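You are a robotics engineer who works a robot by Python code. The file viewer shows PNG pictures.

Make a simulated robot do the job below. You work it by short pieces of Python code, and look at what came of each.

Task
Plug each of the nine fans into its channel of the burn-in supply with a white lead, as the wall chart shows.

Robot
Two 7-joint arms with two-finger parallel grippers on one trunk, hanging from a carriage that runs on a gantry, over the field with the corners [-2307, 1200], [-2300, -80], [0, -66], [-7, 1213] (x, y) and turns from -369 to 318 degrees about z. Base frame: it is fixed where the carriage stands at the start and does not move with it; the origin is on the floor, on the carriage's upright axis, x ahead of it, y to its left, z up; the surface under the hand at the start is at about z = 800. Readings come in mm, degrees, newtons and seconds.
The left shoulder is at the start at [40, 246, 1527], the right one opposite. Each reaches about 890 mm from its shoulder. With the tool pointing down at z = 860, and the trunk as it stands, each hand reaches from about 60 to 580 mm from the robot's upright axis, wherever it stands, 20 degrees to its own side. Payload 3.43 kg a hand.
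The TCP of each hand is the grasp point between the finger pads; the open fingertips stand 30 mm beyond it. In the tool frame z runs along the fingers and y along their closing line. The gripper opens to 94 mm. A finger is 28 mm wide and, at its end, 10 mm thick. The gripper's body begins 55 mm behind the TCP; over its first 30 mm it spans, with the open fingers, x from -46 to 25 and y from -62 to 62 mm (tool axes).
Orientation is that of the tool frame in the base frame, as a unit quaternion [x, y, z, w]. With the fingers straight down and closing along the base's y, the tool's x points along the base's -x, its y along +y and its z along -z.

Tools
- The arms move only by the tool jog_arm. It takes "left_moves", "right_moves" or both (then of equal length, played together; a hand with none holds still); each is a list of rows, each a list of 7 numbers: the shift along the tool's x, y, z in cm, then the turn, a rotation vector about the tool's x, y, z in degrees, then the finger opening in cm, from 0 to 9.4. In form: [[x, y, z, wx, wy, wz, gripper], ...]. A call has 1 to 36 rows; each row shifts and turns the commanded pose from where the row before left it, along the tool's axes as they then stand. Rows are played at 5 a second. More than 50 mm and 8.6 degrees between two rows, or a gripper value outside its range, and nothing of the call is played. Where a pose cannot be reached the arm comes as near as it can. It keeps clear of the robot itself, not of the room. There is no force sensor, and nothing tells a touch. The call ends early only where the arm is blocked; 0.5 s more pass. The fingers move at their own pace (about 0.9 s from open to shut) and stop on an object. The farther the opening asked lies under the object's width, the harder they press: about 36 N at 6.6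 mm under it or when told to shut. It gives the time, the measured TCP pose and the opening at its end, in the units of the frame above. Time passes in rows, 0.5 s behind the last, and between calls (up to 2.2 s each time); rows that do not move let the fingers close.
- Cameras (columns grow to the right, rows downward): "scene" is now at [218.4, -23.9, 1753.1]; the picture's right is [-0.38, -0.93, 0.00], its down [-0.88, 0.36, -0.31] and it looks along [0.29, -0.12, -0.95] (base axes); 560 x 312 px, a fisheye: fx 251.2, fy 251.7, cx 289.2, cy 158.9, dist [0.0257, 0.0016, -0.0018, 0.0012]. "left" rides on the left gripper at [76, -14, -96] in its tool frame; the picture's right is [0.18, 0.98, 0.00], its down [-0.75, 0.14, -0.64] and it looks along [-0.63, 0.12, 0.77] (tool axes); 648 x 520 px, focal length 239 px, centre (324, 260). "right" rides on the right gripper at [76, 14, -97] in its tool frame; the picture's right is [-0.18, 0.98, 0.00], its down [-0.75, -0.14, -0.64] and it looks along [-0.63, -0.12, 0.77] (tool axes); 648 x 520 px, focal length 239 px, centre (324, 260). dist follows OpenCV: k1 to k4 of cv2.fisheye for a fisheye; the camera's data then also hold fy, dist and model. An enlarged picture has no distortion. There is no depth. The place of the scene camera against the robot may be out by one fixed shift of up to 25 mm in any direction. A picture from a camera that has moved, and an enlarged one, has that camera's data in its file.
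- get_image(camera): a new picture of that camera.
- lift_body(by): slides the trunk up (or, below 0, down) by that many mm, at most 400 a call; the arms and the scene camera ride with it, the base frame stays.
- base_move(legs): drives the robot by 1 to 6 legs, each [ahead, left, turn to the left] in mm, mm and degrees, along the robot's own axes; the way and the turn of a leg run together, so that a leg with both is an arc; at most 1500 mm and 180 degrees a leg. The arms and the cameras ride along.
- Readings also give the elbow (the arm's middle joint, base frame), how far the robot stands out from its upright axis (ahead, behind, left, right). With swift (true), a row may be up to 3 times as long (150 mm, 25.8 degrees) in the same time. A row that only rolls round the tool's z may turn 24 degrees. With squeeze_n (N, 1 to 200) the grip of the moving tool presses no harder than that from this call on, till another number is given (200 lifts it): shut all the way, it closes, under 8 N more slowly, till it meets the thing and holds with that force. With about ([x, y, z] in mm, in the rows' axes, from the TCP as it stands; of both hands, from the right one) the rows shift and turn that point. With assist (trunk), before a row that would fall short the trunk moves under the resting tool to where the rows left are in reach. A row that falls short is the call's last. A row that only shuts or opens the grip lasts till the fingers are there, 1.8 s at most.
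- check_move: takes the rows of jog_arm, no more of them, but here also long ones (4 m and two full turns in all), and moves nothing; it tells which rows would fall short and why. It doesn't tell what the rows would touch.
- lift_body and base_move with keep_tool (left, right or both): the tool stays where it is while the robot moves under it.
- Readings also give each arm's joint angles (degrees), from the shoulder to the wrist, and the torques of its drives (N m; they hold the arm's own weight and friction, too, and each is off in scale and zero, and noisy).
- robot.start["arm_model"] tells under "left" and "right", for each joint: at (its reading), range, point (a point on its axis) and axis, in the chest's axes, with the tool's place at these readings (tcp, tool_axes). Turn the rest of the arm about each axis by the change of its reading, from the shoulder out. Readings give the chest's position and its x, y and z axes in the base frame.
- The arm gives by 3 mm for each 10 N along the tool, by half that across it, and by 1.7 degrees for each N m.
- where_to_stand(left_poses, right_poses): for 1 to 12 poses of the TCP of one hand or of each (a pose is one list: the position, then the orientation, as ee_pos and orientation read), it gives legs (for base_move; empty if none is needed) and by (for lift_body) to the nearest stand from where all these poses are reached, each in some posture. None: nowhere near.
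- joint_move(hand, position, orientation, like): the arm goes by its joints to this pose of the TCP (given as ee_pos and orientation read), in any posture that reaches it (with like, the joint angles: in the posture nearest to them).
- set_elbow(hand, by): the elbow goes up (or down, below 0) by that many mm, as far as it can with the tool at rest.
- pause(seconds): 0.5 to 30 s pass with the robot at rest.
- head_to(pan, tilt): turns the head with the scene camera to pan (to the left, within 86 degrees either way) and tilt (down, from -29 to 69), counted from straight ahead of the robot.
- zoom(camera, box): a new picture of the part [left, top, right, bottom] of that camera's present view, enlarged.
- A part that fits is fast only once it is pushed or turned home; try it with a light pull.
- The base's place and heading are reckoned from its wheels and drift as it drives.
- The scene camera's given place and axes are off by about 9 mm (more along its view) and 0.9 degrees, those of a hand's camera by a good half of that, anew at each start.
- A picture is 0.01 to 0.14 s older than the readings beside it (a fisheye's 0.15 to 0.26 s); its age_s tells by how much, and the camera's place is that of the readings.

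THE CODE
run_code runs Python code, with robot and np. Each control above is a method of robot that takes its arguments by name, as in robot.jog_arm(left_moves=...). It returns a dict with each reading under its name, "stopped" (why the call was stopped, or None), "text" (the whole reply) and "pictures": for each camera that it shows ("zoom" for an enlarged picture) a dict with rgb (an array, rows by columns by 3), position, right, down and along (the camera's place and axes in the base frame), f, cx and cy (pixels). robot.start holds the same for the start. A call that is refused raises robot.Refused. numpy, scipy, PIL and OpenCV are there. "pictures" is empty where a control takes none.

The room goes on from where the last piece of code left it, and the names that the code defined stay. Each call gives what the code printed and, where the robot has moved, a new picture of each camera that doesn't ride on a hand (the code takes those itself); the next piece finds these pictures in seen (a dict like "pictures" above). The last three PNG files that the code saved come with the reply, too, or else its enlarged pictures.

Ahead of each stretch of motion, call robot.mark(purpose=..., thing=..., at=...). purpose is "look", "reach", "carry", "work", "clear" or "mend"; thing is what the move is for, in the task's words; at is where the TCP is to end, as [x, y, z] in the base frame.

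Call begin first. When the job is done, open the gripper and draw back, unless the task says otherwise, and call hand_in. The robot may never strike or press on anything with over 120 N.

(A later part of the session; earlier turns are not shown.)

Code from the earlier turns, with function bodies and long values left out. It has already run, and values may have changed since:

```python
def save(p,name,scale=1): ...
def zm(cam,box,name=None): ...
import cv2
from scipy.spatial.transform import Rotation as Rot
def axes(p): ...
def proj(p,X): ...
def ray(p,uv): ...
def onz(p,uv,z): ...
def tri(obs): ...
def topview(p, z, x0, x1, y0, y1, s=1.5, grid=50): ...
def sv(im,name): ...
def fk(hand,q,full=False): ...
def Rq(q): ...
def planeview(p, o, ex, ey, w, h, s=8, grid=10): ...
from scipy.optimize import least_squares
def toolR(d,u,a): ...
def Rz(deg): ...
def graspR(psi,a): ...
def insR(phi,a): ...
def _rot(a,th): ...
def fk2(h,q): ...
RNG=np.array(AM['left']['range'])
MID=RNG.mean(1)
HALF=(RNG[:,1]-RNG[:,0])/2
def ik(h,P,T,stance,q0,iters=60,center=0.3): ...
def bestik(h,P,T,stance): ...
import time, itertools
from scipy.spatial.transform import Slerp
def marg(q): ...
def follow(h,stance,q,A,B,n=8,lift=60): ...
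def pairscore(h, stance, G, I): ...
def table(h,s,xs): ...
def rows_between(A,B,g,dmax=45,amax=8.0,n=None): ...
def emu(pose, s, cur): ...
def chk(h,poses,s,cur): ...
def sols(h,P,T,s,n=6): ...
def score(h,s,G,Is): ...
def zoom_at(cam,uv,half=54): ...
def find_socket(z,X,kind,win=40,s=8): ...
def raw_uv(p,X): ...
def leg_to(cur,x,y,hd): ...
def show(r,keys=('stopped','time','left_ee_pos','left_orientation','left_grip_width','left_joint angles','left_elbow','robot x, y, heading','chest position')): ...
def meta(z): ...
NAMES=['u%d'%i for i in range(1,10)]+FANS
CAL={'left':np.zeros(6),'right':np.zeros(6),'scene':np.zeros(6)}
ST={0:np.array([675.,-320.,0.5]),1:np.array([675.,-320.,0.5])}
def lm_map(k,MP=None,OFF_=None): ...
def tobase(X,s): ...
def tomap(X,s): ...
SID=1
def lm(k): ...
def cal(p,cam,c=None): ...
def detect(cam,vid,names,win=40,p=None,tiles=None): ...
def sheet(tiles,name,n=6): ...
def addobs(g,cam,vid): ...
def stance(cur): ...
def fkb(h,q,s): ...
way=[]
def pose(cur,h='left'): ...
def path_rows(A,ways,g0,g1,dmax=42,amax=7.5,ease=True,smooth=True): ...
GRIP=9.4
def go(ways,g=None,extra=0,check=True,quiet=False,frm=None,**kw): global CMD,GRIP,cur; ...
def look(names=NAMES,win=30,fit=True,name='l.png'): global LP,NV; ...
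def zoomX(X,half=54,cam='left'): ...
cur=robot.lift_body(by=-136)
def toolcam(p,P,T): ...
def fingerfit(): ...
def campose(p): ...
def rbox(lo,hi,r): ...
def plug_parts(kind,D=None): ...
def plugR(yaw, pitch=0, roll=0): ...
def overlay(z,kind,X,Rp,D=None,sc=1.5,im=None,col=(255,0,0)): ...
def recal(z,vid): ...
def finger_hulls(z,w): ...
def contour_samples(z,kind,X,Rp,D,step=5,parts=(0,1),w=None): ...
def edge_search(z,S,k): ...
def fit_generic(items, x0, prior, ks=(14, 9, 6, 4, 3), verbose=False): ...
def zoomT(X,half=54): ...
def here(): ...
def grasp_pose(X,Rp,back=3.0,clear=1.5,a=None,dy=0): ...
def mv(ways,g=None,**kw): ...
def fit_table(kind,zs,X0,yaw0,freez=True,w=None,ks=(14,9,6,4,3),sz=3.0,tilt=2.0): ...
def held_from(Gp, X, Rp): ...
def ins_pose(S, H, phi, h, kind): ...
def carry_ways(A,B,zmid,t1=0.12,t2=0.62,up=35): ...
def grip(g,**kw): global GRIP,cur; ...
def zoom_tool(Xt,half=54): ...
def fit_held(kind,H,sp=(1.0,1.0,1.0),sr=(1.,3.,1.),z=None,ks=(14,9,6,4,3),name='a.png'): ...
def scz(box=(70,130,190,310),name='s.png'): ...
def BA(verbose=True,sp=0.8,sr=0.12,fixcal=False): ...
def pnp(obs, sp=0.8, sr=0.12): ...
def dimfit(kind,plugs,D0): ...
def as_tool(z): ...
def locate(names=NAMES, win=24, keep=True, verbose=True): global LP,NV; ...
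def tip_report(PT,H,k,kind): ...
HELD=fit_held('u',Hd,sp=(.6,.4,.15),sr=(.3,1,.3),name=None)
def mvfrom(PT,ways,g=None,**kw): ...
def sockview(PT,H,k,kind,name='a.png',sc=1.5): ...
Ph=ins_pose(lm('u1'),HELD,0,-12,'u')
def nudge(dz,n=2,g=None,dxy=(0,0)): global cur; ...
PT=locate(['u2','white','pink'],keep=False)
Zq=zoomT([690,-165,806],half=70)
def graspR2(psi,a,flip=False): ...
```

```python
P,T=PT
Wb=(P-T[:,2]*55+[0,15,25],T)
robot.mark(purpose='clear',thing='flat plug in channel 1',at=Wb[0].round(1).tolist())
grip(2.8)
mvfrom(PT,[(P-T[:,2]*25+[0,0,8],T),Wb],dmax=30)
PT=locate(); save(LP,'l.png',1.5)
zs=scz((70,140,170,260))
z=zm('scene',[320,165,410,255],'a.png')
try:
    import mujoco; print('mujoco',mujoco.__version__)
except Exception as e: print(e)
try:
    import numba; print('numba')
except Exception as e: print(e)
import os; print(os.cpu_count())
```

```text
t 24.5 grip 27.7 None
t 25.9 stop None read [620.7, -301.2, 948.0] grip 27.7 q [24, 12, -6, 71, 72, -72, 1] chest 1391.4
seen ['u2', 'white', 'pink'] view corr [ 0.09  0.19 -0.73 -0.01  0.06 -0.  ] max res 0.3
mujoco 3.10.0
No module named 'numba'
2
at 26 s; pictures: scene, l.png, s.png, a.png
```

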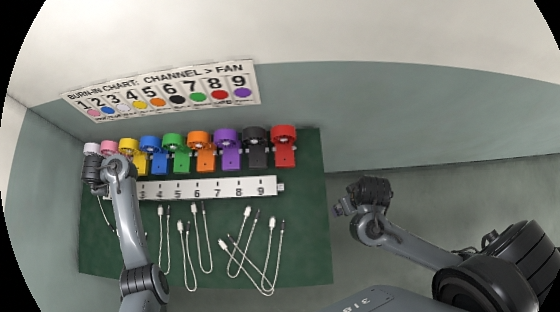

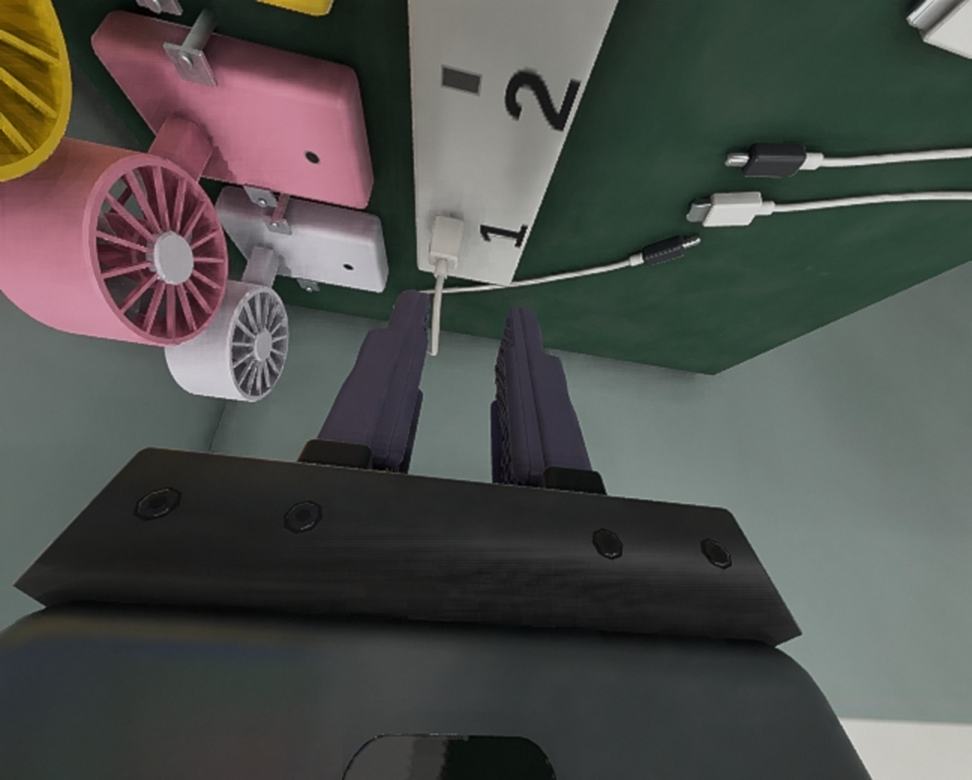

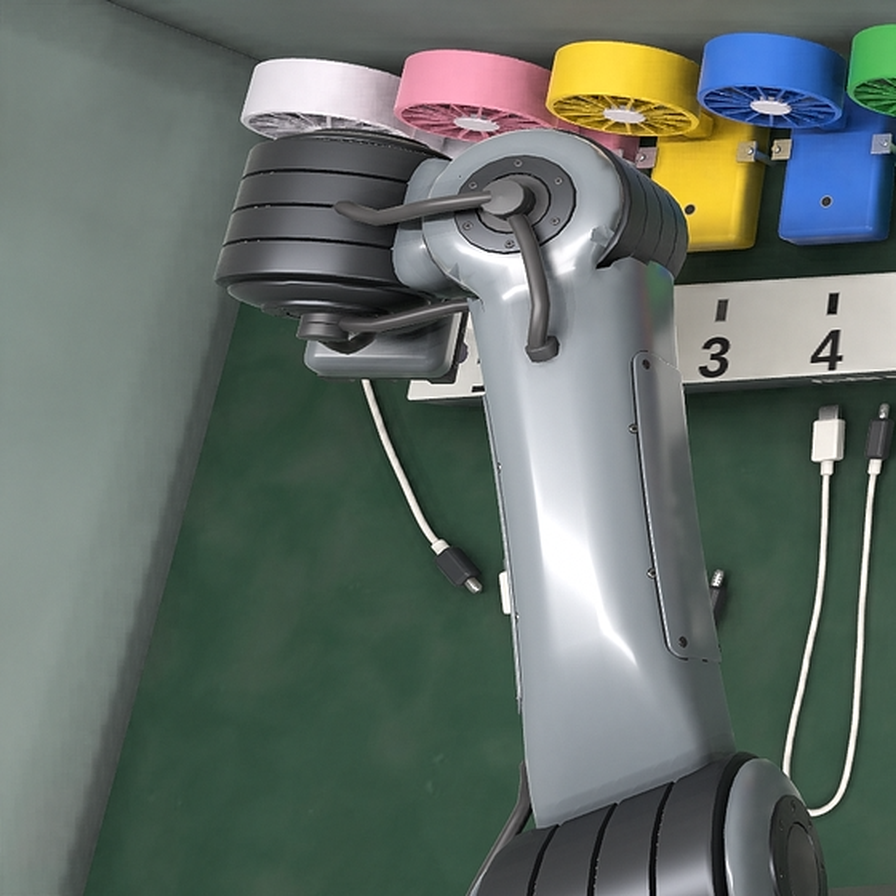

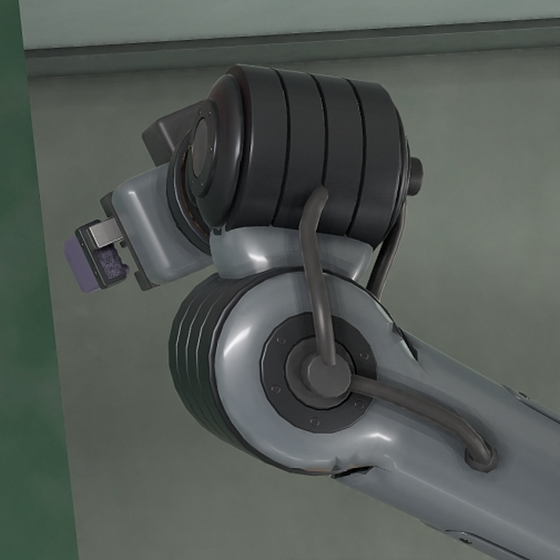

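```python
import mujoco
def u_shape(pu,yu,pb,yb,Lc=395,n=26,r=17):
    # centre line from the flat plug's boot to the round plug's boot
    du=plugR(yu)[:,0];db=plugR(yb)[:,0]
    A=np.r_[pu[:2],803.]-du*34;B=np.r_[pb[:2],803.]-db*34
    dm=(du+db)/np.linalg.norm(du+db); side=np.array([dm[1],-dm[0],0]); side*=np.sign(side@(B-A))
    leg=(Lc-np.pi*r)/2; C=(A+B)/2-dm*leg
    an=np.linspace(0,np.pi,30)[:,None]; arc=C-side*r*np.cos(an)-dm*r*np.sin(an)
    pts=np.vstack([A,arc,B]); s=np.r_[0,np.cumsum(np.linalg.norm(np.diff(pts,axis=0),axis=1))]
    t=np.linspace(0,s[-1],n+1); return np.c_[[np.interp(t,s,pts[:,j]) for j in range(3)]].T
def wxyz(R): q=Rot.from_matrix(R).as_quat(); return np.r_[q[3],q[:3]]
def f3(v): return ' '.join('%.6f'%x for x in v)
def frame_x(d):
    d=d/np.linalg.norm(d); w=np.cross([0,0,1.],d); w/=np.linalg.norm(w); return np.c_[d,w,np.cross(d,w)]
def make_model(pu,yu,pb,yb,EI=8e-5,GJr=0.8,rho=0.018,mp=0.006,mu=0.6,fl=0.0,Lc=395,n=26,extra=''):
    pts=u_shape(pu,yu,pb,yb,Lc,n)/1000; pts[:,2]=0.8055; l=np.linalg.norm(pts[1]-pts[0])
    k=EI/l; dmp=k*0.04
    Ru=plugR(yu); Xu=np.r_[pu[:2],805.5]/1000; Rb=plugR(yb); Xb=np.r_[pb[:2],805.5]/1000
    s='<body name="u" pos="%s" quat="%s"><freejoint/><geom type="box" size=".013 .008 .0055" pos="-.013 0 0" mass="%g" class="c"/><geom type="box" size=".0045 .006 .002" pos=".0045 0 0" mass="0.0005" contype="0" conaffinity="0"/>'%(f3(Xu),f3(wxyz(Ru)),mp)
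    Pp,Rp_=Xu,Ru; jt='<joint type="hinge" axis="1 0 0" stiffness="%g" damping="%g" frictionloss="%g" armature="2e-7"/>'%(k*GJr,dmp,fl)+''.join('<joint type="hinge" axis="%s" stiffness="%g" damping="%g" frictionloss="%g" armature="2e-7"/>'%(a_,k,dmp,fl) for a_ in ('0 1 0','0 0 1'))
    for i in range(n):
        Ri=frame_x(pts[i+1]-pts[i]); li=np.linalg.norm(pts[i+1]-pts[i])
        s+='<body name="c%d" pos="%s" quat="%s">%s<geom type="capsule" fromto="0 0 0 %g 0 0" size=".0018" mass="%g" class="c"/>'%(i,f3(Rp_.T@(pts[i]-Pp)),f3(wxyz(Rp_.T@Ri)),jt,li,rho*li); Pp,Rp_=pts[i],Ri
    s+='<body name="b" pos="%s" quat="%s"><geom type="box" size=".013 .0055 .0055" pos="-.013 0 0" mass="%g" class="c"/><geom type="capsule" fromto="0 0 0 .007 0 0" size=".0027" mass="0.0005" class="c"/></body>'%(f3(Rp_.T@(Xb-Pp)),f3(wxyz(Rp_.T@Rb)),mp*.8)+'</body>'*(n+1)
    env='<geom type="box" size=".48 .26 .02" pos=".39 -.255 .78"/><geom type="box" size=".33 .034 .02" pos=".392 -.303 .82"/><geom type="box" size=".01 .5 .3" pos=".885 -.1 1"/><geom type="box" size=".6 .01 .3" pos=".4 -.53 1"/>'
    for j in range(9): env+='<geom type="box" size=".031 .055 .013" pos="%g -.418 .813"/><geom type="cylinder" size=".04 .018" euler="90 0 0" pos="%g -.475 .91"/>'%((.752-.09*j,)*2)
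    hand='<body name="h" mocap="true" pos="0 0 2"><geom type="box" size=".025 .062 .03" pos="0 0 -.085"/><geom type="box" size=".012 .025 .025" pos="-.034 0 -.085"/><geom type="cylinder" size=".045 .06" pos="0 0 -.175"/><geom type="box" size=".014 .006 .04" pos="0 .0155 -.012"/><geom type="box" size=".014 .006 .04" pos="0 -.0155 -.012"/></body>'
    xml='<mujoco><option timestep="0.002" integrator="implicitfast" cone="elliptic" impratio="3"/><default><geom friction="%g 0.001 0.0001" solref="0.006 1" contype="1" conaffinity="2"/><default class="c"><geom contype="2" conaffinity="3"/></default></default><worldbody>%s%s%s<body name="m" mocap="true" pos="%s" quat="%s"/>%s</worldbody><equality><weld name="w" body1="m" body2="u" solref="0.005 1" solimp="0.99 0.999 0.001"/></equality></mujoco>'%(mu,env,extra,hand,f3(Xu),f3(wxyz(Ru)),s)
    m=mujoco.MjModel.from_xml_string(xml); return m,mujoco.MjData(m),n
def sim_state(md):
    m,d,n=md; ids=[m.body('c%d'%i).id for i in range(n)]; b=m.body('b').id; Rb=d.xmat[b].reshape(3,3)
    pts=np.vstack([d.xpos[m.body('u').id],d.xpos[ids],d.xpos[b]-Rb[:,0]*.034,d.xpos[b]])*1000
    return pts,pts[-1],np.degrees(np.arctan2(Rb[0,0],-Rb[1,0])),np.degrees(np.arcsin(-Rb[2,0]))
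def sim_move(md,A,ways,H,settle=1.0,dt_row=0.2,**kw):
    m,d,n=md; _,pl=path_rows(A,ways,0,0,**kw); P,T=A; ih,im=m.body('h').mocapid[0],m.body('m').mocapid[0]
    for Pn,Tn in pl:
        ns=20; Ts=Slerp([0,1],Rot.from_matrix([T,Tn]))(np.arange(1,ns+1)/ns).as_matrix()
        for i in range(ns):
            Pi=P+(Pn-P)*(i+1)/ns; d.mocap_pos[ih]=Pi/1000; d.mocap_quat[ih]=wxyz(Ts[i])
            if H is not None: d.mocap_pos[im]=(Pi+Ts[i]@H[0])/1000; d.mocap_quat[im]=wxyz(Ts[i]@H[1])
            mujoco.mj_step(m,d,int(dt_row/ns/m.opt.timestep))
        P,T=Pn,Tn
    mujoco.mj_step(m,d,int(settle/m.opt.timestep)); return P,T
def tool_for(X,Rp,H): T=Rp@H[1].T; return X-T@H[0],T
def replay(**par):
    md=make_model(np.array([735.8,-181]),-5.5,np.array([701.8,-177.7]),-5.5,**par); mujoco.mj_step(md[0],md[1],200)
    A=tool_for(np.array([735.8,-181,805.5]),plugR(-5.5),HELD); I=ins_pose(lm('u1'),HELD,0,12,'u'); W=carry_ways(A,I,915)
    B=sim_move(md,A,W[:2],HELD,dmax=30,amax=7); s1=sim_state(md)
    B=sim_move(md,B,W[2:],HELD,dmax=30,amax=7); B=sim_move(md,B,[ins_pose(lm('u1'),HELD,0,-8.5,'u')],HELD,dmax=5); s2=sim_state(md)
    return s1,s2
t0=time.time()
for EI in (3e-5,6e-5,1.2e-4,2.4e-4):
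    s1,s2=replay(EI=EI); print(EI,'mid',s1[1].round(0),round(s1[2]),'maxx',s1[0][:,0].max().round(),'| end',s2[1].round(0),round(s2[2]),round(s2[3]),'top',s2[0][:,2].max().round(),'U',s2[0][14].round(0),time.time()-t0)
```

```text
3e-05 mid [ 709. -177.  805.] 15 maxx 797.0 | end [ 706. -178.  805.] 10 0 top 889.0 U [ 786. -206.  802.] 8.534976482391357
6e-05 mid [ 708. -179.  805.] 12 maxx 822.0 | end [ 674. -144.  806.] -131 0 top 896.0 U [ 819. -316.  804.] 15.170022964477539
0.00012 mid [ 668. -161.  806.] -68 maxx 873.0 | end [ 677. -132.  805.] -145 0 top 902.0 U [ 806. -319.  811.] 21.1292986869812
0.00024 mid [ 675. -182.  807.] -70 maxx 872.0 | end [ 674. -187.  807.] -133 7 top 909.0 U [ 838. -331.  863.] 25.420997142791748
at 26 s; pictures: none, as the robot has not moved
```

```python
def calib_scene(verbose=True):
    p=robot.get_image(camera='scene')['pictures']['scene']; obs={}
    for win in (70,30):
        obs={}
        for k in NAMES:
            uv=proj(cal(p,'scene'),lm(k))
            if not(15<uv[0]<545 and 15<uv[1]<297): continue
            z=zoom_at('scene',uv,40); zc=cal(z,'scene'); f,im=find_socket(zc,lm(k),'u' if k[0]=='u' else 'b',win=win)
            if f: obs[k]=(meta(z),proj(zc,f[0]))
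        def res(c): return np.r_[np.concatenate([(proj(cal(m,'scene',c),lm(k))-uv)/0.5 for k,(m,uv) in obs.items()]),c/[15,15,15,.8,.8,.8]]
        r=least_squares(res,CAL['scene'],loss='soft_l1'); CAL['scene']=r.x
        if verbose: print(list(obs),r.x,np.abs(r.fun[:-6]).max())
calib_scene()
def draw(im,p,pts,sc,col):
    uv=np.nan_to_num(proj(p,pts)*sc,nan=-1e3); cv2.polylines(im,[uv.astype(np.int32)],False,col,1,cv2.LINE_AA)
runs={}
for EI in (1.2e-4,1.8e-4,2.6e-4):
    runs[EI]=replay(EI=EI); s1,s2=runs[EI]; print(EI,'mid',s1[1].round(0),round(s1[2]),'| end',s2[1].round(0),round(s2[2]),round(s2[3]),'top',s2[0][:,2].max().round(),'U',s2[0][14].round(0))
zl=cal(robot.zoom(camera='left',box=[230,110,490,318])['pictures']['zoom'],'left'); im=cv2.resize(zl['rgb'],None,fx=2,fy=2)
zs=cal(zm('scene',[70,140,170,260]),'scene'); im2=cv2.resize(zs['rgb'],None,fx=1.6,fy=1.6)
for (EI,(s1,s2)),col in zip(runs.items(),((255,0,0),(255,255,0),(0,255,255))): draw(im,zl,s2[0],2,col); draw(im2,zs,s2[0],1.6,col)
sv(im,'a.png'); sv(im2,'b.png')
```

```text
['u3', 'u4', 'u5', 'u6', 'u7', 'u8', 'u9', 'white', 'blue', 'orange', 'purple', 'red'] [ 9.1  11.95  0.92  0.22 -0.17 -0.2 ] 37.86344942196433
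['u3', 'u4', 'u5', 'u6', 'u7', 'u8', 'u9', 'yellow', 'blue', 'green', 'orange', 'purple', 'red'] [13.02 14.88  2.93  0.03  0.12 -0.25] 0.6952645398289405
0.00012 mid [ 668. -161.  806.] -68 | end [ 677. -132.  805.] -145 0 top 902.0 U [ 806. -319.  811.]
0.00018 mid [ 666. -167.  805.] -71 | end [ 670. -167.  805.] -138 0 top 901.0 U [ 822. -334.  823.]
0.00026 mid [ 677. -185.  807.] -66 | end [ 675. -188.  807.] -132 14 top 914.0 U [ 841. -321.  881.]
at 26 s; pictures: a.png, b.png
```

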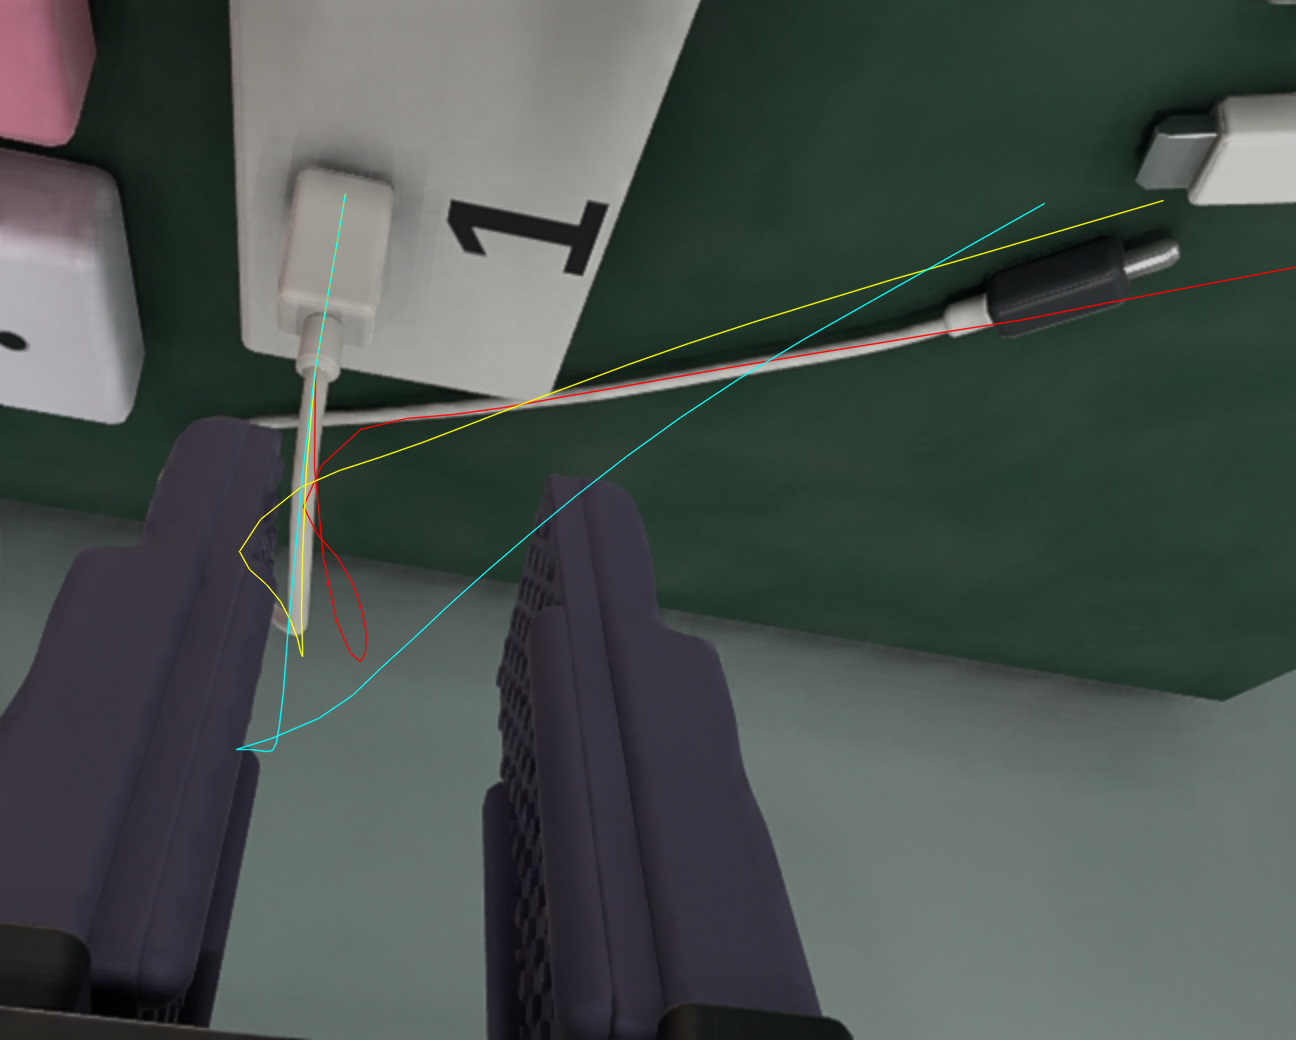

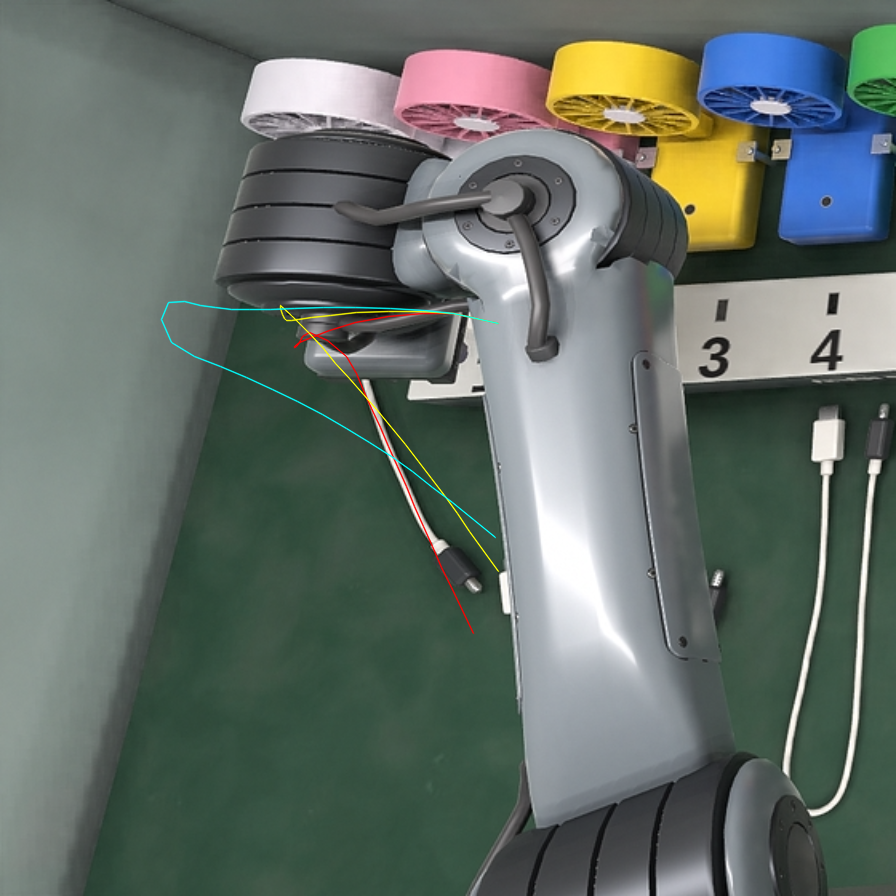

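```python
LEADS={2:((661,-170),15,(626,-173),12),3:((562,-155),-1.5,(533,-151),-10),4:((475,-249),3.5,(443,-248),-3),5:((395,-203),8,(362,-200),-6),6:((347,-255),8,(313,-258),8),7:((258,-138),42,(232,-157),40),8:((160,-240),-20,(130,-228),-20),9:((85,-205),-7,(53,-195),-8)}
def plug_way(X,yaw,pitch,H):
    return tool_for(np.asarray(X,float),plugR(yaw,pitch),H)
def usb_path(X0,y0,S,H,kind):
    # waypoints for the plug's face: (position, yaw, pitch); it ends at yaw -90, pitch 90
    E=np.array([S[0],S[1],S[2]+21]); X0=np.asarray(X0,float); ye=-90+ST[SID][2]
    mid=lambda t,z,dx=0,dy=0:np.r_[(X0+(E-X0)*t)[:2]+[dx,dy],z]
    if kind=='geo': w=[(mid(.05,835),y0,5),(mid(.5,870),(y0+ye)/2,45),(E,ye,90)]
    elif kind=='pitchfirst': w=[(mid(.05,835),y0,10),(mid(.5,865),y0,70),(mid(.9,868),y0-20,90),(E,ye,90)]
    elif kind=='movefirst': w=[(mid(.05,845),y0,5),(mid(.6,860),y0,25),(mid(1,866),y0,85),(E,ye,90)]
    elif kind=='pitchinplace': w=[(mid(0,830),y0,20),(mid(0,840),y0,90),(mid(.5,862),y0-30,90),(mid(.95,865),ye,90),(E,ye,90)]
    elif kind=='left': w=[(mid(.05,835),y0,10),(mid(.4,865,70),y0+15,70),(mid(.8,868,40),y0-20,90),(E,ye,90)]
    elif kind=='right': w=[(mid(.05,835),y0,10),(mid(.4,865,-70),y0+15,70),(mid(.8,868,-60),y0-20,90),(E,ye,90)]
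    return [plug_way(p,y,pt,H) for p,y,pt in w]
def trial(k,ch,kind,pathfn=None,**par):
    pu,yu,pb,yb=LEADS[k]; md=make_model(np.array(pu,float),yu,np.array(pb,float),yb,n=20,**par); mujoco.mj_step(md[0],md[1],100)
    X0=np.r_[pu,805.5]; A=tool_for(X0,plugR(yu),HELD); S=lm('u%d'%ch)
    B=sim_move(md,A,(pathfn or usb_path)(X0,yu,S,HELD,kind),HELD,dmax=35,amax=8,settle=0.4); B=sim_move(md,B,[ins_pose(S,HELD,0,-8.5,'u')],HELD,dmax=7,settle=0.8)
    s=sim_state(md); return s,md,B
t0=time.time(); TR={}
for k in (2,4):
  for kind in ('geo','pitchfirst','movefirst','pitchinplace','left','right'):
    s,_,_=trial(k,k,kind,EI=1.35e-4); TR[k,kind]=s
    print(k,kind,'barrel',s[1].round(0),'yaw',round(s[2]),'pitch',round(s[3]),'U',s[0][11].round(0),round(time.time()-t0))
def plot_states(states,name,x0=250,x1=900,y0=-480,y1=50,sc=.6,n=6):
    tl=[]
    for lab,s in states.items():
        im=np.full((int((y1-y0)*sc),int((x1-x0)*sc),3),40,np.uint8); px=lambda p:(int((x1-p[0])*sc),int((p[1]-y0)*sc))
        cv2.rectangle(im,px((722,-337)),px((62,-269)),(110,110,110),-1)
        for kk in NAMES: cv2.circle(im,px(lm(kk)),2,(0,0,0) if kk[0]=='u' else (200,200,0),-1)
        for ss in (s if isinstance(s,list) else [s]):
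            pts=ss[0]
            for i in range(len(pts)-1):
                h=np.clip((pts[i,2]-800)/120,0,1); cv2.line(im,px(pts[i]),px(pts[i+1]),(255,int(255*(1-h)),int(255*(1-h))) if i<len(pts)-2 else (0,200,255),2 if 0<i<len(pts)-2 else 5,cv2.LINE_AA)
        cv2.putText(im,str(lab),(3,14),0,.5,(0,255,0),1); tl.append(im)
    sheet(tl,name,n)
plot_states(TR,'a.png',n=3)
```

```text
2 geo barrel [ 598. -140.  805.] yaw -135 pitch 0 U [ 753. -303.  814.] 2
2 pitchfirst barrel [ 622. -195.  805.] yaw -119 pitch 0 U [ 760. -356.  825.] 3
2 movefirst barrel [ 657. -264.  805.] yaw 87 pitch 0 U [ 450. -246.  865.] 5
2 pitchinplace barrel [ 594. -164.  806.] yaw -129 pitch 0 U [ 758. -315.  811.] 8
2 left barrel [ 590. -160.  806.] yaw -130 pitch 0 U [ 756. -309.  811.] 10
2 right barrel [ 648. -181.  805.] yaw 110 pitch 0 U [ 452. -271.  850.] 12
4 geo barrel [ 410. -229.  805.] yaw -105 pitch 0 U [ 624. -281.  847.] 14
4 pitchfirst barrel [ 416. -252.  805.] yaw -95 pitch 0 U [ 630. -286.  850.] 16
4 movefirst barrel [ 436. -261.  805.] yaw -90 pitch 0 U [ 638. -299.  864.] 18
4 pitchinplace barrel [ 414. -242.  805.] yaw -99 pitch 0 U [ 628. -283.  848.] 20
4 left barrel [ 413. -238.  805.] yaw -101 pitch 0 U [ 627. -283.  847.] 23
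4 right barrel [ 464. -264.  805.] yaw 77 pitch 0 U [ 299. -257.  910.] 25
at 26 s; pictures: a.png
```

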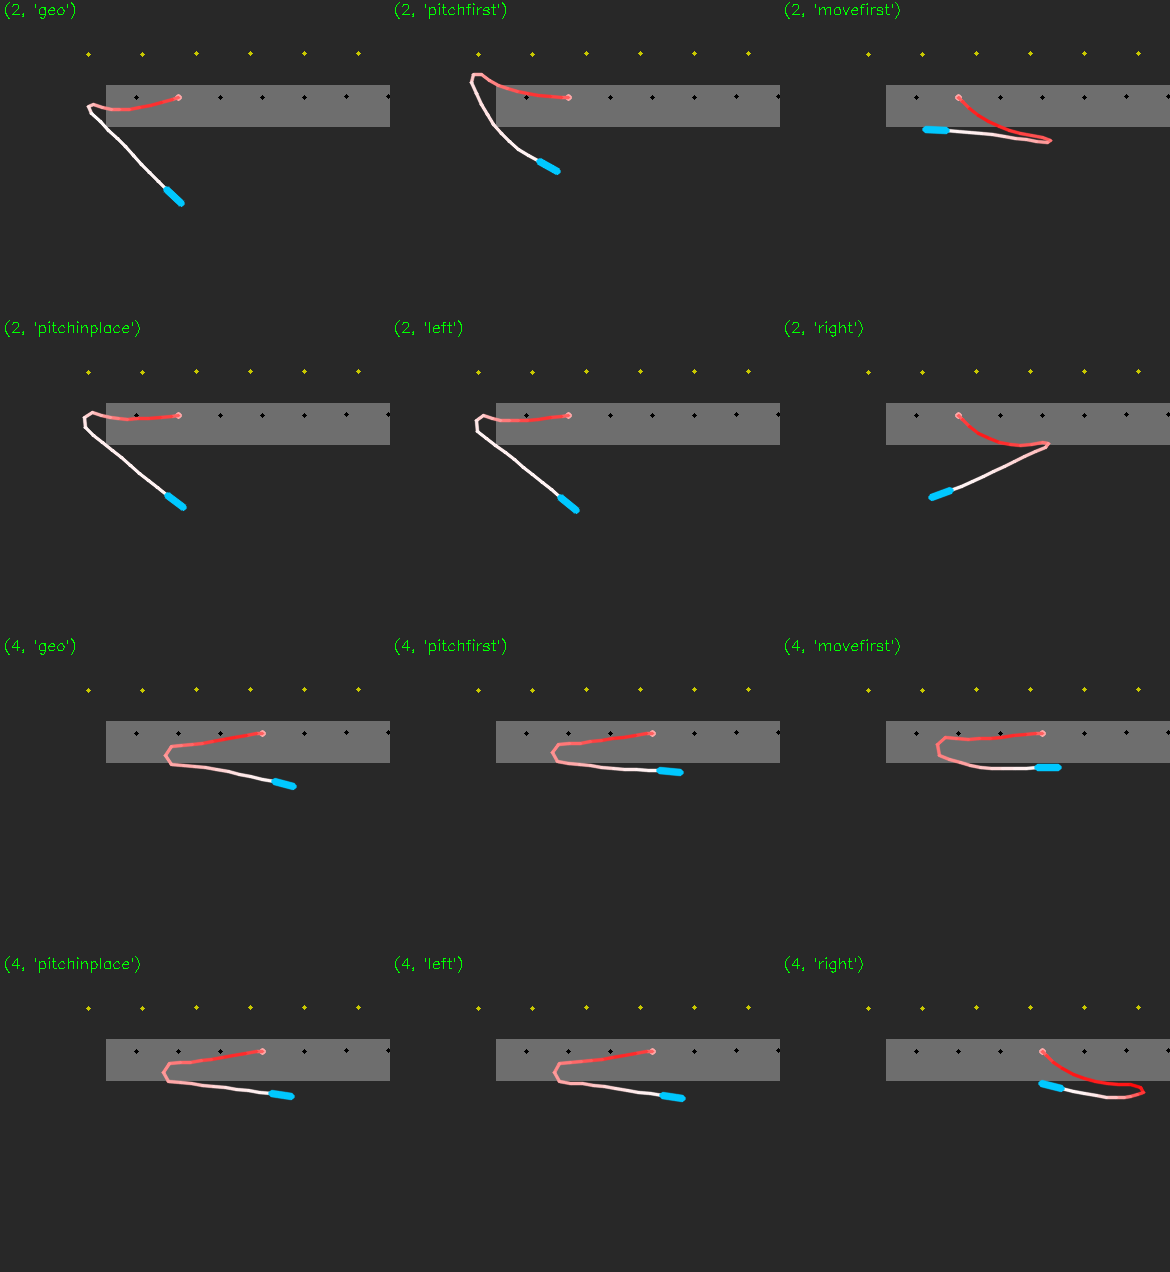

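```python
def zoomL(X,PT,half=54):
    # enlarged left picture around X with the camera placed by the located tool pose
    q=zoom_tool(PT[1].T@(np.asarray(X,float)-PT[0]),half); z=dict(q)
    z['position']=PT[0]+PT[1]@q['position']
    for k in ('right','down','along'): z[k]=PT[1]@q[k]
    z['tool']=PT; return z
Zq=zoomL([695,-170,805],PT)
Xb,Rb,xb=fit_table('b',[Zq],(688,-163,805.5),-140,sz=.3,ks=(16,12,8,5,4,3))
sv(overlay(Zq,'b',Xb,Rb),'a.png')
def nominal_held(a,back=3.0,clear=1.5):
    X=np.array([0,0,805.5]); Rp=plugR(0); return held_from(grasp_pose(X,Rp,back=back,clear=clear,a=a),X,Rp)
t0=time.time(); res=[]
for a in (45,50):
    Hb=nominal_held(a); G=grasp_pose(Xb,Rb,a=a); Is=[ins_pose(lm('pink'),Hb,50,0,'b')]
    for hd in (-80,-95,-110,-125):
        for ry in (-60,0,60):
            for cz in (1300,1380,1450):
                s_=(0,ry,hd,cz); b=score('left',s_,G,Is)
                if b and b[0]>0: res.append((b[0],a,s_,b[1]))
res.sort(key=lambda r:-r[0])
for aa in (45,50):
    for r in [r for r in res if r[1]==aa][:8]: print(round(r[0]),r[1],r[2],[q.round(0).astype(int).tolist() for q in r[3]])
print(time.time()-t0)
```

```text
b plug [ 686.28 -162.4   805.43 -132.     -0.22    0.16] table 799.88 med 0.54 n 118
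11 50 (0, -60, -110, 1300) [[-15, 65, -97, 13, -5, 98, 147], [26, 109, -120, 107, 31, -31, 133]]
14.162989139556885
at 26 s; pictures: a.png
```

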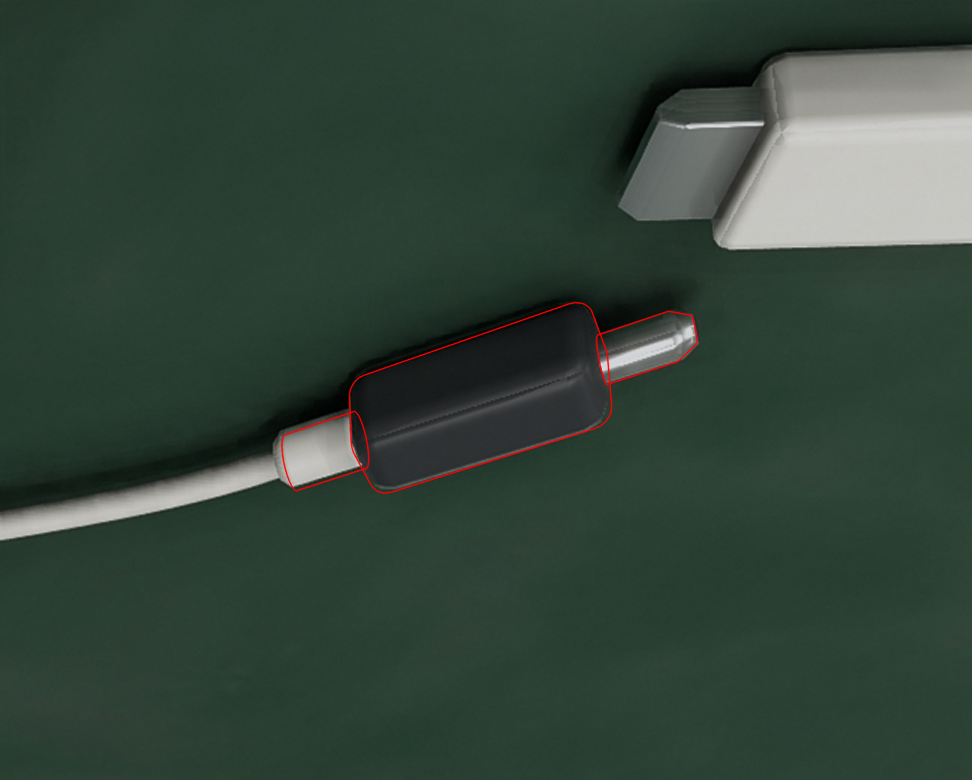

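```python
def gpose_b(Xb,Rb,psi,a,**kw):
    c=Xb-Rb[:,0]*16; Rn=plugR(psi); return grasp_pose(c+Rn[:,0]*16,Rn,a=a,**kw)
def bestsol(G,s_):
    b=None
    for q0 in ([0,80,-70,70,0,40,120],[-10,50,20,40,0,-95,-60],[10,70,-40,50,30,-90,-100],[-15,65,-97,30,-5,90,147]):
        q,e,pts=ik('left',G[0],G[1],s_,q0,35)
        if e<1.5 and (b is None or marg(q)>b[0]): b=(marg(q),q)
    return b
t0=time.time()
for psi in (-132,-147,-162):
  for a in (42,48):
    G=gpose_b(Xb,Rb,psi,a); out=[]
    for hd in (-70,-85,-100,-115):
        for ry in (-60,20):
            for cz in (1250,1320,1390):
                s_=(0,ry,hd,cz)
                for q0 in ([0,80,-70,70,0,40,120],[-10,50,20,40,0,-95,-60],[10,70,-40,50,30,-90,-100]):
                    q,e,pts=ik('left',G[0],G[1],s_,q0,30)
                    if e<1.5: out.append((round(marg(q)),s_,q.round(0).astype(int).tolist(),pts[3].round(0).tolist()))
    out.sort(key=lambda o:-o[0])
    print(psi,a,G[0].round(0)); 
    for o in [o for o in out if o[2][5]>0][:2]+[o for o in out if o[2][5]<0][:2]: print('    ',o)
print(time.time()-t0)
```

```text
-132 42 [ 711. -185.  833.]
     (28, (0, 20, -115, 1250), [-16, 80, -87, 32, -37, 87, 121], [514.0, -239.0, 1165.0])
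     (18, (0, -60, -100, 1320), [27, 68, -129, 25, -43, 83, 117], [527.0, -244.0, 1178.0])
     (10, (0, -60, -115, 1320), [-24, 47, 91, 17, 25, -105, -52], [486.0, -237.0, 1129.0])
     (10, (0, -60, -115, 1320), [-24, 47, 91, 17, 25, -105, -52], [486.0, -237.0, 1129.0])
-132 48 [ 712. -186.  832.]
     (17, (0, 20, -115, 1250), [-14, 75, -96, 23, -19, 98, 137], [509.0, -226.0, 1136.0])
     (15, (0, -60, -100, 1320), [20, 65, -131, 17, -18, 94, 139], [521.0, -230.0, 1158.0])
     (5, (0, -60, -100, 1320), [2, 51, 58, 14, 20, -110, -43], [508.0, -213.0, 1129.0])
     (5, (0, -60, -100, 1320), [2, 51, 58, 14, 21, -110, -43], [508.0, -213.0, 1129.0])
-147 42 [ 708. -188.  833.]
     (34, (0, -60, -115, 1320), [-23, 74, -80, 36, -35, 70, 111], [512.0, -296.0, 1206.0])
     (22, (0, 20, -115, 1320), [-1, 71, -107, 24, -28, 81, 122], [492.0, -241.0, 1180.0])
     (18, (0, -60, -100, 1390), [1, 44, 58, 20, 12, -97, -42], [483.0, -205.0, 1166.0])
     (17, (0, -60, -100, 1390), [1, 44, 58, 19, 12, -97, -43], [484.0, -206.0, 1166.0])
-147 48 [ 708. -189.  832.]
     (40, (0, -60, -115, 1250), [-19, 83, -89, 44, -42, 75, 104], [517.0, -319.0, 1179.0])
     (23, (0, -60, -115, 1320), [-13, 68, -100, 25, -25, 82, 120], [498.0, -291.0, 1170.0])
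     (10, (0, -60, -115, 1320), [-20, 47, 74, 16, 33, -105, -68], [476.0, -255.0, 1120.0])
     (8, (0, -60, -115, 1320), [-21, 45, 75, 20, 31, -107, -65], [473.0, -245.0, 1113.0])
-162 42 [ 703. -190.  833.]
     (49, (0, -60, -115, 1250), [-17, 95, -92, 67, -22, 53, 113], [515.0, -343.0, 1249.0])
     (44, (0, -60, -115, 1320), [-22, 81, -77, 50, -39, 53, 101], [516.0, -316.0, 1239.0])
     (21, (0, -60, -115, 1390), [-20, 35, 75, 30, 22, -94, -64], [440.0, -221.0, 1143.0])
     (20, (0, -60, -100, 1390), [3, 40, 45, 22, 47, -94, -81], [461.0, -219.0, 1148.0])
-162 48 [ 704. -191.  832.]
     (36, (0, -60, -115, 1250), [-20, 88, -80, 56, -48, 56, 94], [516.0, -335.0, 1210.0])
     (33, (0, -60, -115, 1320), [-4, 72, -99, 35, -51, 63, 91], [496.0, -320.0, 1187.0])
     (18, (0, -60, -100, 1390), [3, 42, 42, 21, 25, -97, -60], [468.0, -218.0, 1153.0])
     (16, (0, -60, -100, 1390), [0, 41, 44, 24, 20, -99, -56], [466.0, -208.0, 1149.0])
8.190482139587402
at 26 s; pictures: none, as the robot has not moved
```

```python
def emu_chk(seq):
    # seq: list of (pose, stance); straight long rows between them as the body sees them
    A=pose(cur); rows=[]
    for p,s_ in seq:
        Bp=emu(p,s_,cur); rows+=rows_between(A,Bp,GRIP,n=1); A=Bp
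    return robot.check_move(left_moves=rows)['text'][:330]
def lerp_st(s0,s1,t): return tuple(np.array(s0)*(1-t)+np.array(s1)*t)
def slerpP(A,B,t,dz=0): return (A[0]*(1-t)+B[0]*t+[0,0,dz],Slerp([0,1],Rot.from_matrix([A[1],B[1]]))(t).as_matrix())
s0=stance(cur); Pc=pose(cur)
for s1 in ((0,-60,-100,1390),(0,-60,-108,1360),(0,-60,-92,1360)):
  for psi,a in ((-147,45),(-140,47),(-140,50)):
    G=gpose_b(Xb,Rb,psi,a); Hb=nominal_held(a); I=ins_pose(lm('pink'),Hb,45,12,'b'); Gh=(G[0]+[0,0,40],G[1])
    seq=[(Pc,lerp_st(s0,s1,t)) for t in (.25,.5,.75,1)]+[(p,s1) for p in [slerpP(Pc,Gh,.33,20),slerpP(Pc,Gh,.66,20),Gh,G,(G[0]+[3,-3,-3],G[1])]+carry_ways(G,I,925)+[ins_pose(lm('pink'),Hb,45,-16,'b')]]
    print(s1,psi,a,emu_chk(seq))
```

```text
(0, -60, -100, 1390) -147 45 left hand would fall short: row 7, 8, 9, 10, 11 (row 7: joint 3, 5 at its end (1 is at the shoulder); short by 32.0 mm and 16.0 degrees; another posture of the arm reaches the last pose; with assist the robot looks for a place from which the rows are in reach)
(0, -60, -100, 1390) -140 47 left hand would fall short: row 7, 8, 9, 10, 11 (row 7: joint 3, 5 at its end (1 is at the shoulder); short by 42.0 mm and 20.0 degrees; another posture of the arm reaches the last pose; with assist the robot looks for a place from which the rows are in reach)
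(0, -60, -100, 1390) -140 50 left hand would fall short: row 7, 8, 9, 10, 11 (row 7: joint 3, 5 at its end (1 is at the shoulder); short by 47.0 mm and 22.0 degrees; another posture of the arm reaches the last pose; with assist the robot looks for a place from which the rows are in reach)
(0, -60, -108, 1360) -147 45 left hand would fall short: row 7, 8, 9, 10, 11 (row 7: joint 3, 5 at its end (1 is at the shoulder); short by 35.0 mm and 16.0 degrees; another posture of the arm reaches the last pose; with assist the robot looks for a place from which the rows are in reach)
(0, -60, -108, 1360) -140 47 left hand would fall short: row 7, 8, 9, 10, 11 (row 7: joint 3, 5 at its end (1 is at the shoulder); short by 47.0 mm and 22.0 degrees; another posture of the arm reaches the last pose; with assist the robot looks for a place from which the rows are in reach)
(0, -60, -108, 1360) -140 50 left hand would fall short: row 7, 8, 9, 10, 11 (row 7: joint 3, 5 at its end (1 is at the shoulder); short by 51.0 mm and 24.0 degrees; another posture of the arm reaches the last pose; with assist the robot looks for a place from which the rows are in reach)
(0, -60, -92, 1360) -147 45 left hand would fall short: row 7, 8, 9, 10 (row 7: joint 3 at its end (1 is at the shoulder); short by 21.0 mm and 10.0 degrees; another posture of the arm reaches the last pose; with assist the robot looks for a place from which the rows are in reach)
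(0, -60, -92, 1360) -140 47 left hand would fall short: row 7, 8, 9, 10, 11 (row 7: joint 3 at its end (1 is at the shoulder); short by 32.0 mm and 15.0 degrees; another posture of the arm reaches the last pose; with assist the robot looks for a place from which the rows are in reach)
(0, -60, -92, 1360) -140 50 left hand would fall short: row 7, 8, 9, 10, 11 (row 7: joint 3 at its end (1 is at the shoulder); short by 37.0 mm and 18.0 degrees; another posture of the arm reaches the last pose; with assist the robot looks for a place from which the rows are in reach)
at 26 s; pictures: scene
```

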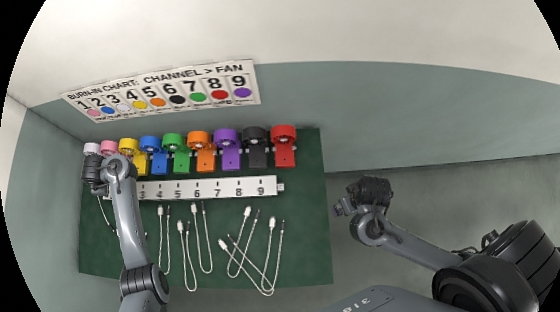

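```python
QH=[[19.8,-8.8,-32.4,93.6,8,-115.2,26.1],[36.1,8.1,48.8,68.9,31.2,-100.2,25.7],[47.2,18.8,105.1,53.2,35.9,-88.7,28.7],[42,28,111,33,27,-82,31],[37,33,116,20,19,-75,37],[29,4,43,71,41,-78,17],[27,8,2,58,54,-60,13],[27,7,5,55,49,-56,16],[24,12,-6,71,72,-72,1]]
def track(q,poses,W=np.ones(7),pull=0.0,qref=MID,steps=12,h='left',lim=0.0):
    # poses in the chest frame; weighted least-motion tracking
    q=np.array(q,float); out=[]; P,T=fk2(h,q)[:2]; worst=0
    for Pn,Tn in poses:
        n=max(2,int(max(np.linalg.norm(Pn-P)/12,np.degrees(Rot.from_matrix(T.T@Tn).magnitude())/3))); Ts=Slerp([0,1],Rot.from_matrix([T,Tn]))(np.arange(1,n+1)/n).as_matrix()
        for i in range(n):
            Pi=P+(Pn-P)*(i+1)/n
            for it in range(2):
                p,t,pts,ax=fk2(h,q); e=np.r_[(Pi-p)/300,Rot.from_matrix(Ts[i]@t.T).as_rotvec()]; J=np.r_[np.cross(ax,p-pts).T/300,ax.T]; Wi=1/W.copy()
                for _ in range(3):
                    Ji=(Wi[:,None]*J.T)@np.linalg.inv((J*Wi)@J.T+1e-5*np.eye(6)); dq=Ji@e
                    if it==0: dq=dq+(np.eye(7)-Ji@J)@(Wi*(pull*np.radians(qref-q)-lim*((q-MID)/HALF)**9))
                    qn=q+np.degrees(dq); bad=((qn<RNG[:,0])|(qn>RNG[:,1]))&(Wi>1e-6)
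                    if not bad.any(): break
                    Wi[bad]=1e-7
                q=np.clip(qn,RNG[:,0],RNG[:,1])
        p,t=fk2(h,q)[:2]; worst=max(worst,np.linalg.norm(p-Pn)); out.append(q.copy()); P,T=Pn,Tn
    return np.array(out),worst
def chestpose(p,s): B=Rz(s[2]); return B.T@(np.asarray(p[0])-[s[0],s[1],s[3]]),B.T@p[1]
sA=(-7.3,61.8,-70.8,1526.4)
segs=[[chestpose(w,sA) for w in way[1:6]],[chestpose(w,sA) for w in way[6:9]]]+[[fk2('left',q)[:2]] for q in QH[3:]]
for lab,kw in (('minnorm',{}),('pull',dict(pull=0.01)),('wrist light',dict(W=np.array([1,1,1,1,.3,.3,.3]))),('wrist heavy',dict(W=np.array([1,1,1,1,3,3,3.])))):
    print(lab)
    for i,sg in enumerate(segs):
        qq,w=track(QH[i],sg,**kw); print('   ',(qq[-1]-QH[i+1]).round(0),round(w,1))
```

```text
minnorm
    [ 0.  0. -0. -0.  1.  0. -1.] 0.0
    [ 0. -0. -0. -0. -0.  0.  0.] 0.0
    [ 0.  0.  0. -0.  0.  0. -0.] 0.0
    [ 0.  0.  0. -1.  1.  0. -1.] 0.1
    [ 0. -0.  0. -0.  1.  0. -1.] 0.0
    [-0.  1. -1.  0. -1. -1.  2.] 0.0
    [-0.  0. -0.  0. -0. -0.  0.] 0.0
    [-0.  0. -0.  0. -0. -0.  1.] 0.0
pull
    [ 0.  0. -1. -0.  2.  0. -2.] 0.0
    [ 0.  0. -0. -0.  0.  0. -0.] 0.0
    [ 0.  0.  0. -0.  1.  0. -0.] 0.0
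    [ 0.  0.  0. -1.  1.  0. -1.] 0.1
    [ 0. -0.  0. -0.  0.  0. -0.] 0.0
    [-0.  1. -1.  0. -1. -1.  2.] 0.0
    [-0.  0. -0.  0. -0. -0.  0.] 0.0
    [-0.  0. -0.  0. -0. -0.  0.] 0.0
wrist light
    [  2.   3.  -5.  -5.  21.   0. -18.] 0.0
    [ 0.  0. -0. -0.  1.  0. -0.] 0.0
    [-0. -2. -1.  2. -6. -1.  6.] 0.0
    [-0. -2. -1.  3. -4. -2.  4.] 0.0
    [ 30.  -4.  42.  -7.  24.  36. -57.] 0.0
    [  3.  -5.  10.  -2.   4.   8. -11.] 0.0
    [-0.  1. -1.  0. -1. -1.  2.] 0.0
    [ 1. -4.  6. -1.  2.  5. -7.] 0.0
wrist heavy
    [-0. -1.  2.  1. -9.  0.  7.] 0.0
    [ 0. -0. -0.  0. -1.  0.  1.] 0.0
    [ 0.  1.  1. -1.  3.  1. -3.] 0.1
    [-0.  2.  1. -3.  3.  2. -3.] 0.2
    [ -4.   1.  -1.   2. -14.  -2.  15.] 0.0
    [-2.  4. -6.  2. -4. -5.  8.] 0.0
    [ 0. -0.  1. -0.  0.  1. -1.] 0.0
    [-1.  3. -4.  1. -3. -4.  7.] 0.0
at 26 s; pictures: none, as the robot has not moved
```

```python
def selfmotion(q,pose_c,step=12,nmax=30):
    out=[np.array(q,float)]
    for sg in (1,-1):
        qq=np.array(q,float); prev=None
        for i in range(nmax):
            p,t,pts,ax=fk2('left',qq); J=np.r_[np.cross(ax,p-pts).T/300,ax.T]; nv=np.linalg.svd(J)[2][-1]
            if prev is None: nv*=sg*np.sign(nv[np.abs(nv).argmax()])
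            elif nv@prev<0: nv=-nv
            prev=nv; qq=qq+nv*step
            for it in range(3):
                p,t,pts,ax=fk2('left',qq); e=np.r_[(pose_c[0]-p)/300,Rot.from_matrix(pose_c[1]@t.T).as_rotvec()]; J=np.r_[np.cross(ax,p-pts).T/300,ax.T]
                qq=qq+np.degrees(J.T@np.linalg.solve(J@J.T+1e-6*np.eye(6),e))
            if marg(qq)<3 or (i>5 and np.abs(qq-q).max()<step*.6): break
            out.append(qq.copy())
    return out
SEEDS=[[0,80,-70,70,0,40,120],[-10,50,20,40,0,-95,-60],[30,20,100,60,0,-85,70],[20,50,-70,70,0,0,-120],[10,30,0,80,0,-60,0]]
def postures(p,s_,step=15):
    pc=chestpose(p,s_); out=[]
    for q0 in SEEDS:
        q,e,_=ik('left',p[0],p[1],s_,q0,30)
        if e<1.5 and marg(q)>2 and not any(np.abs(q-o).max()<step for o in out): out+=selfmotion(q,pc,step)
    return out
def room(q,s_):
    # least clearance of elbow and wrist from the walls, the fan heads and the trunk
    P,T,pts=fkb('left',q,s_); c=1e9
    for X,r in ((pts[3],60),((pts[3]+pts[4])/2,55),(pts[4],65),(pts[5],68)):
        c=min(c,X[1]+528-r,878-X[0]-r,X[2]-880-r if X[1]<-230 else X[2]-810-r,np.hypot(max(X[1]+452,0),max(X[2]-952,0))-r)
    el=Rz(s_[2]).T@(pts[3]-[s_[0],s_[1],s_[3]]); c=min(c,np.hypot(el[0],el[1])-190)
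    return c
def eval_path(q,poses,s_):
    qq,w=track(q,[chestpose(p,s_) for p in poses])
    if w>1: return -1,qq
    return min(min(marg(x) for x in np.r_[[q],qq]),min(room(x,s_) for x in np.r_[[q],qq])),qq
def best_for(poses,s_,step=15,top=1):
    out=[(eval_path(q,poses[1:],s_),q) for q in postures(poses[0],s_,step)]
    out=sorted([(o[0][0],o[1],o[0][1]) for o in out if o[0][0]>0],key=lambda o:-o[0]); return out[:top]
ri=lambda q:np.round(q).astype(int).tolist()
t0=time.time()
for psi,a in ((-147,45),(-147,50)):
    G=gpose_b(Xb,Rb,psi,a); Hb=nominal_held(a); I=ins_pose(lm('pink'),Hb,45,12,'b'); poses=[G]+carry_ways(G,I,925)+[ins_pose(lm('pink'),Hb,45,-9,'b')]
    for s1 in ((0,-60,-90,1330),(0,-60,-100,1390),(0,-60,-100,1320),(0,-60,-112,1330),(0,-60,-112,1260),(0,0,-115,1280)):
        for b in best_for(poses,s1,top=2): print(psi,a,s1,round(b[0]),ri(b[1]),ri(b[2][-1]))
print(time.time()-t0)
```

```text
-147 45 (0, -60, -100, 1320) 6 [34, 64, -140, 25, -54, 79, 99] [71, 105, -141, 106, 18, -39, 119]
-147 45 (0, -60, -112, 1330) 19 [-3, 74, -109, 36, -14, 75, 131] [16, 98, -119, 102, 39, -43, 141]
-147 45 (0, -60, -112, 1330) 19 [-4, 72, -106, 33, -25, 75, 122] [-5, 97, -100, 102, 40, -44, 144]
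-147 45 (0, -60, -112, 1260) 19 [-7, 83, -93, 44, -51, 69, 98] [16, 110, -116, 112, 37, -39, 137]
-147 45 (0, -60, -112, 1260) 18 [-3, 85, -99, 47, -43, 69, 105] [30, 113, -125, 113, 34, -38, 133]
-147 45 (0, 0, -115, 1280) 19 [4, 79, -112, 37, -31, 79, 118] [43, 112, -128, 107, 22, -37, 137]
-147 45 (0, 0, -115, 1280) 10 [6, 81, -116, 41, -20, 78, 127] [63, 120, -137, 107, 16, -35, 127]
-147 50 (0, -60, -112, 1330) 6 [-6, 67, -113, 24, -7, 85, 137] [50, 106, -141, 103, 26, -34, 136]
-147 50 (0, -60, -112, 1330) 6 [-5, 65, -112, 20, -17, 86, 129] [13, 100, -113, 102, 31, -37, 145]
4.299516201019287
at 26 s; pictures: none, as the robot has not moved
```

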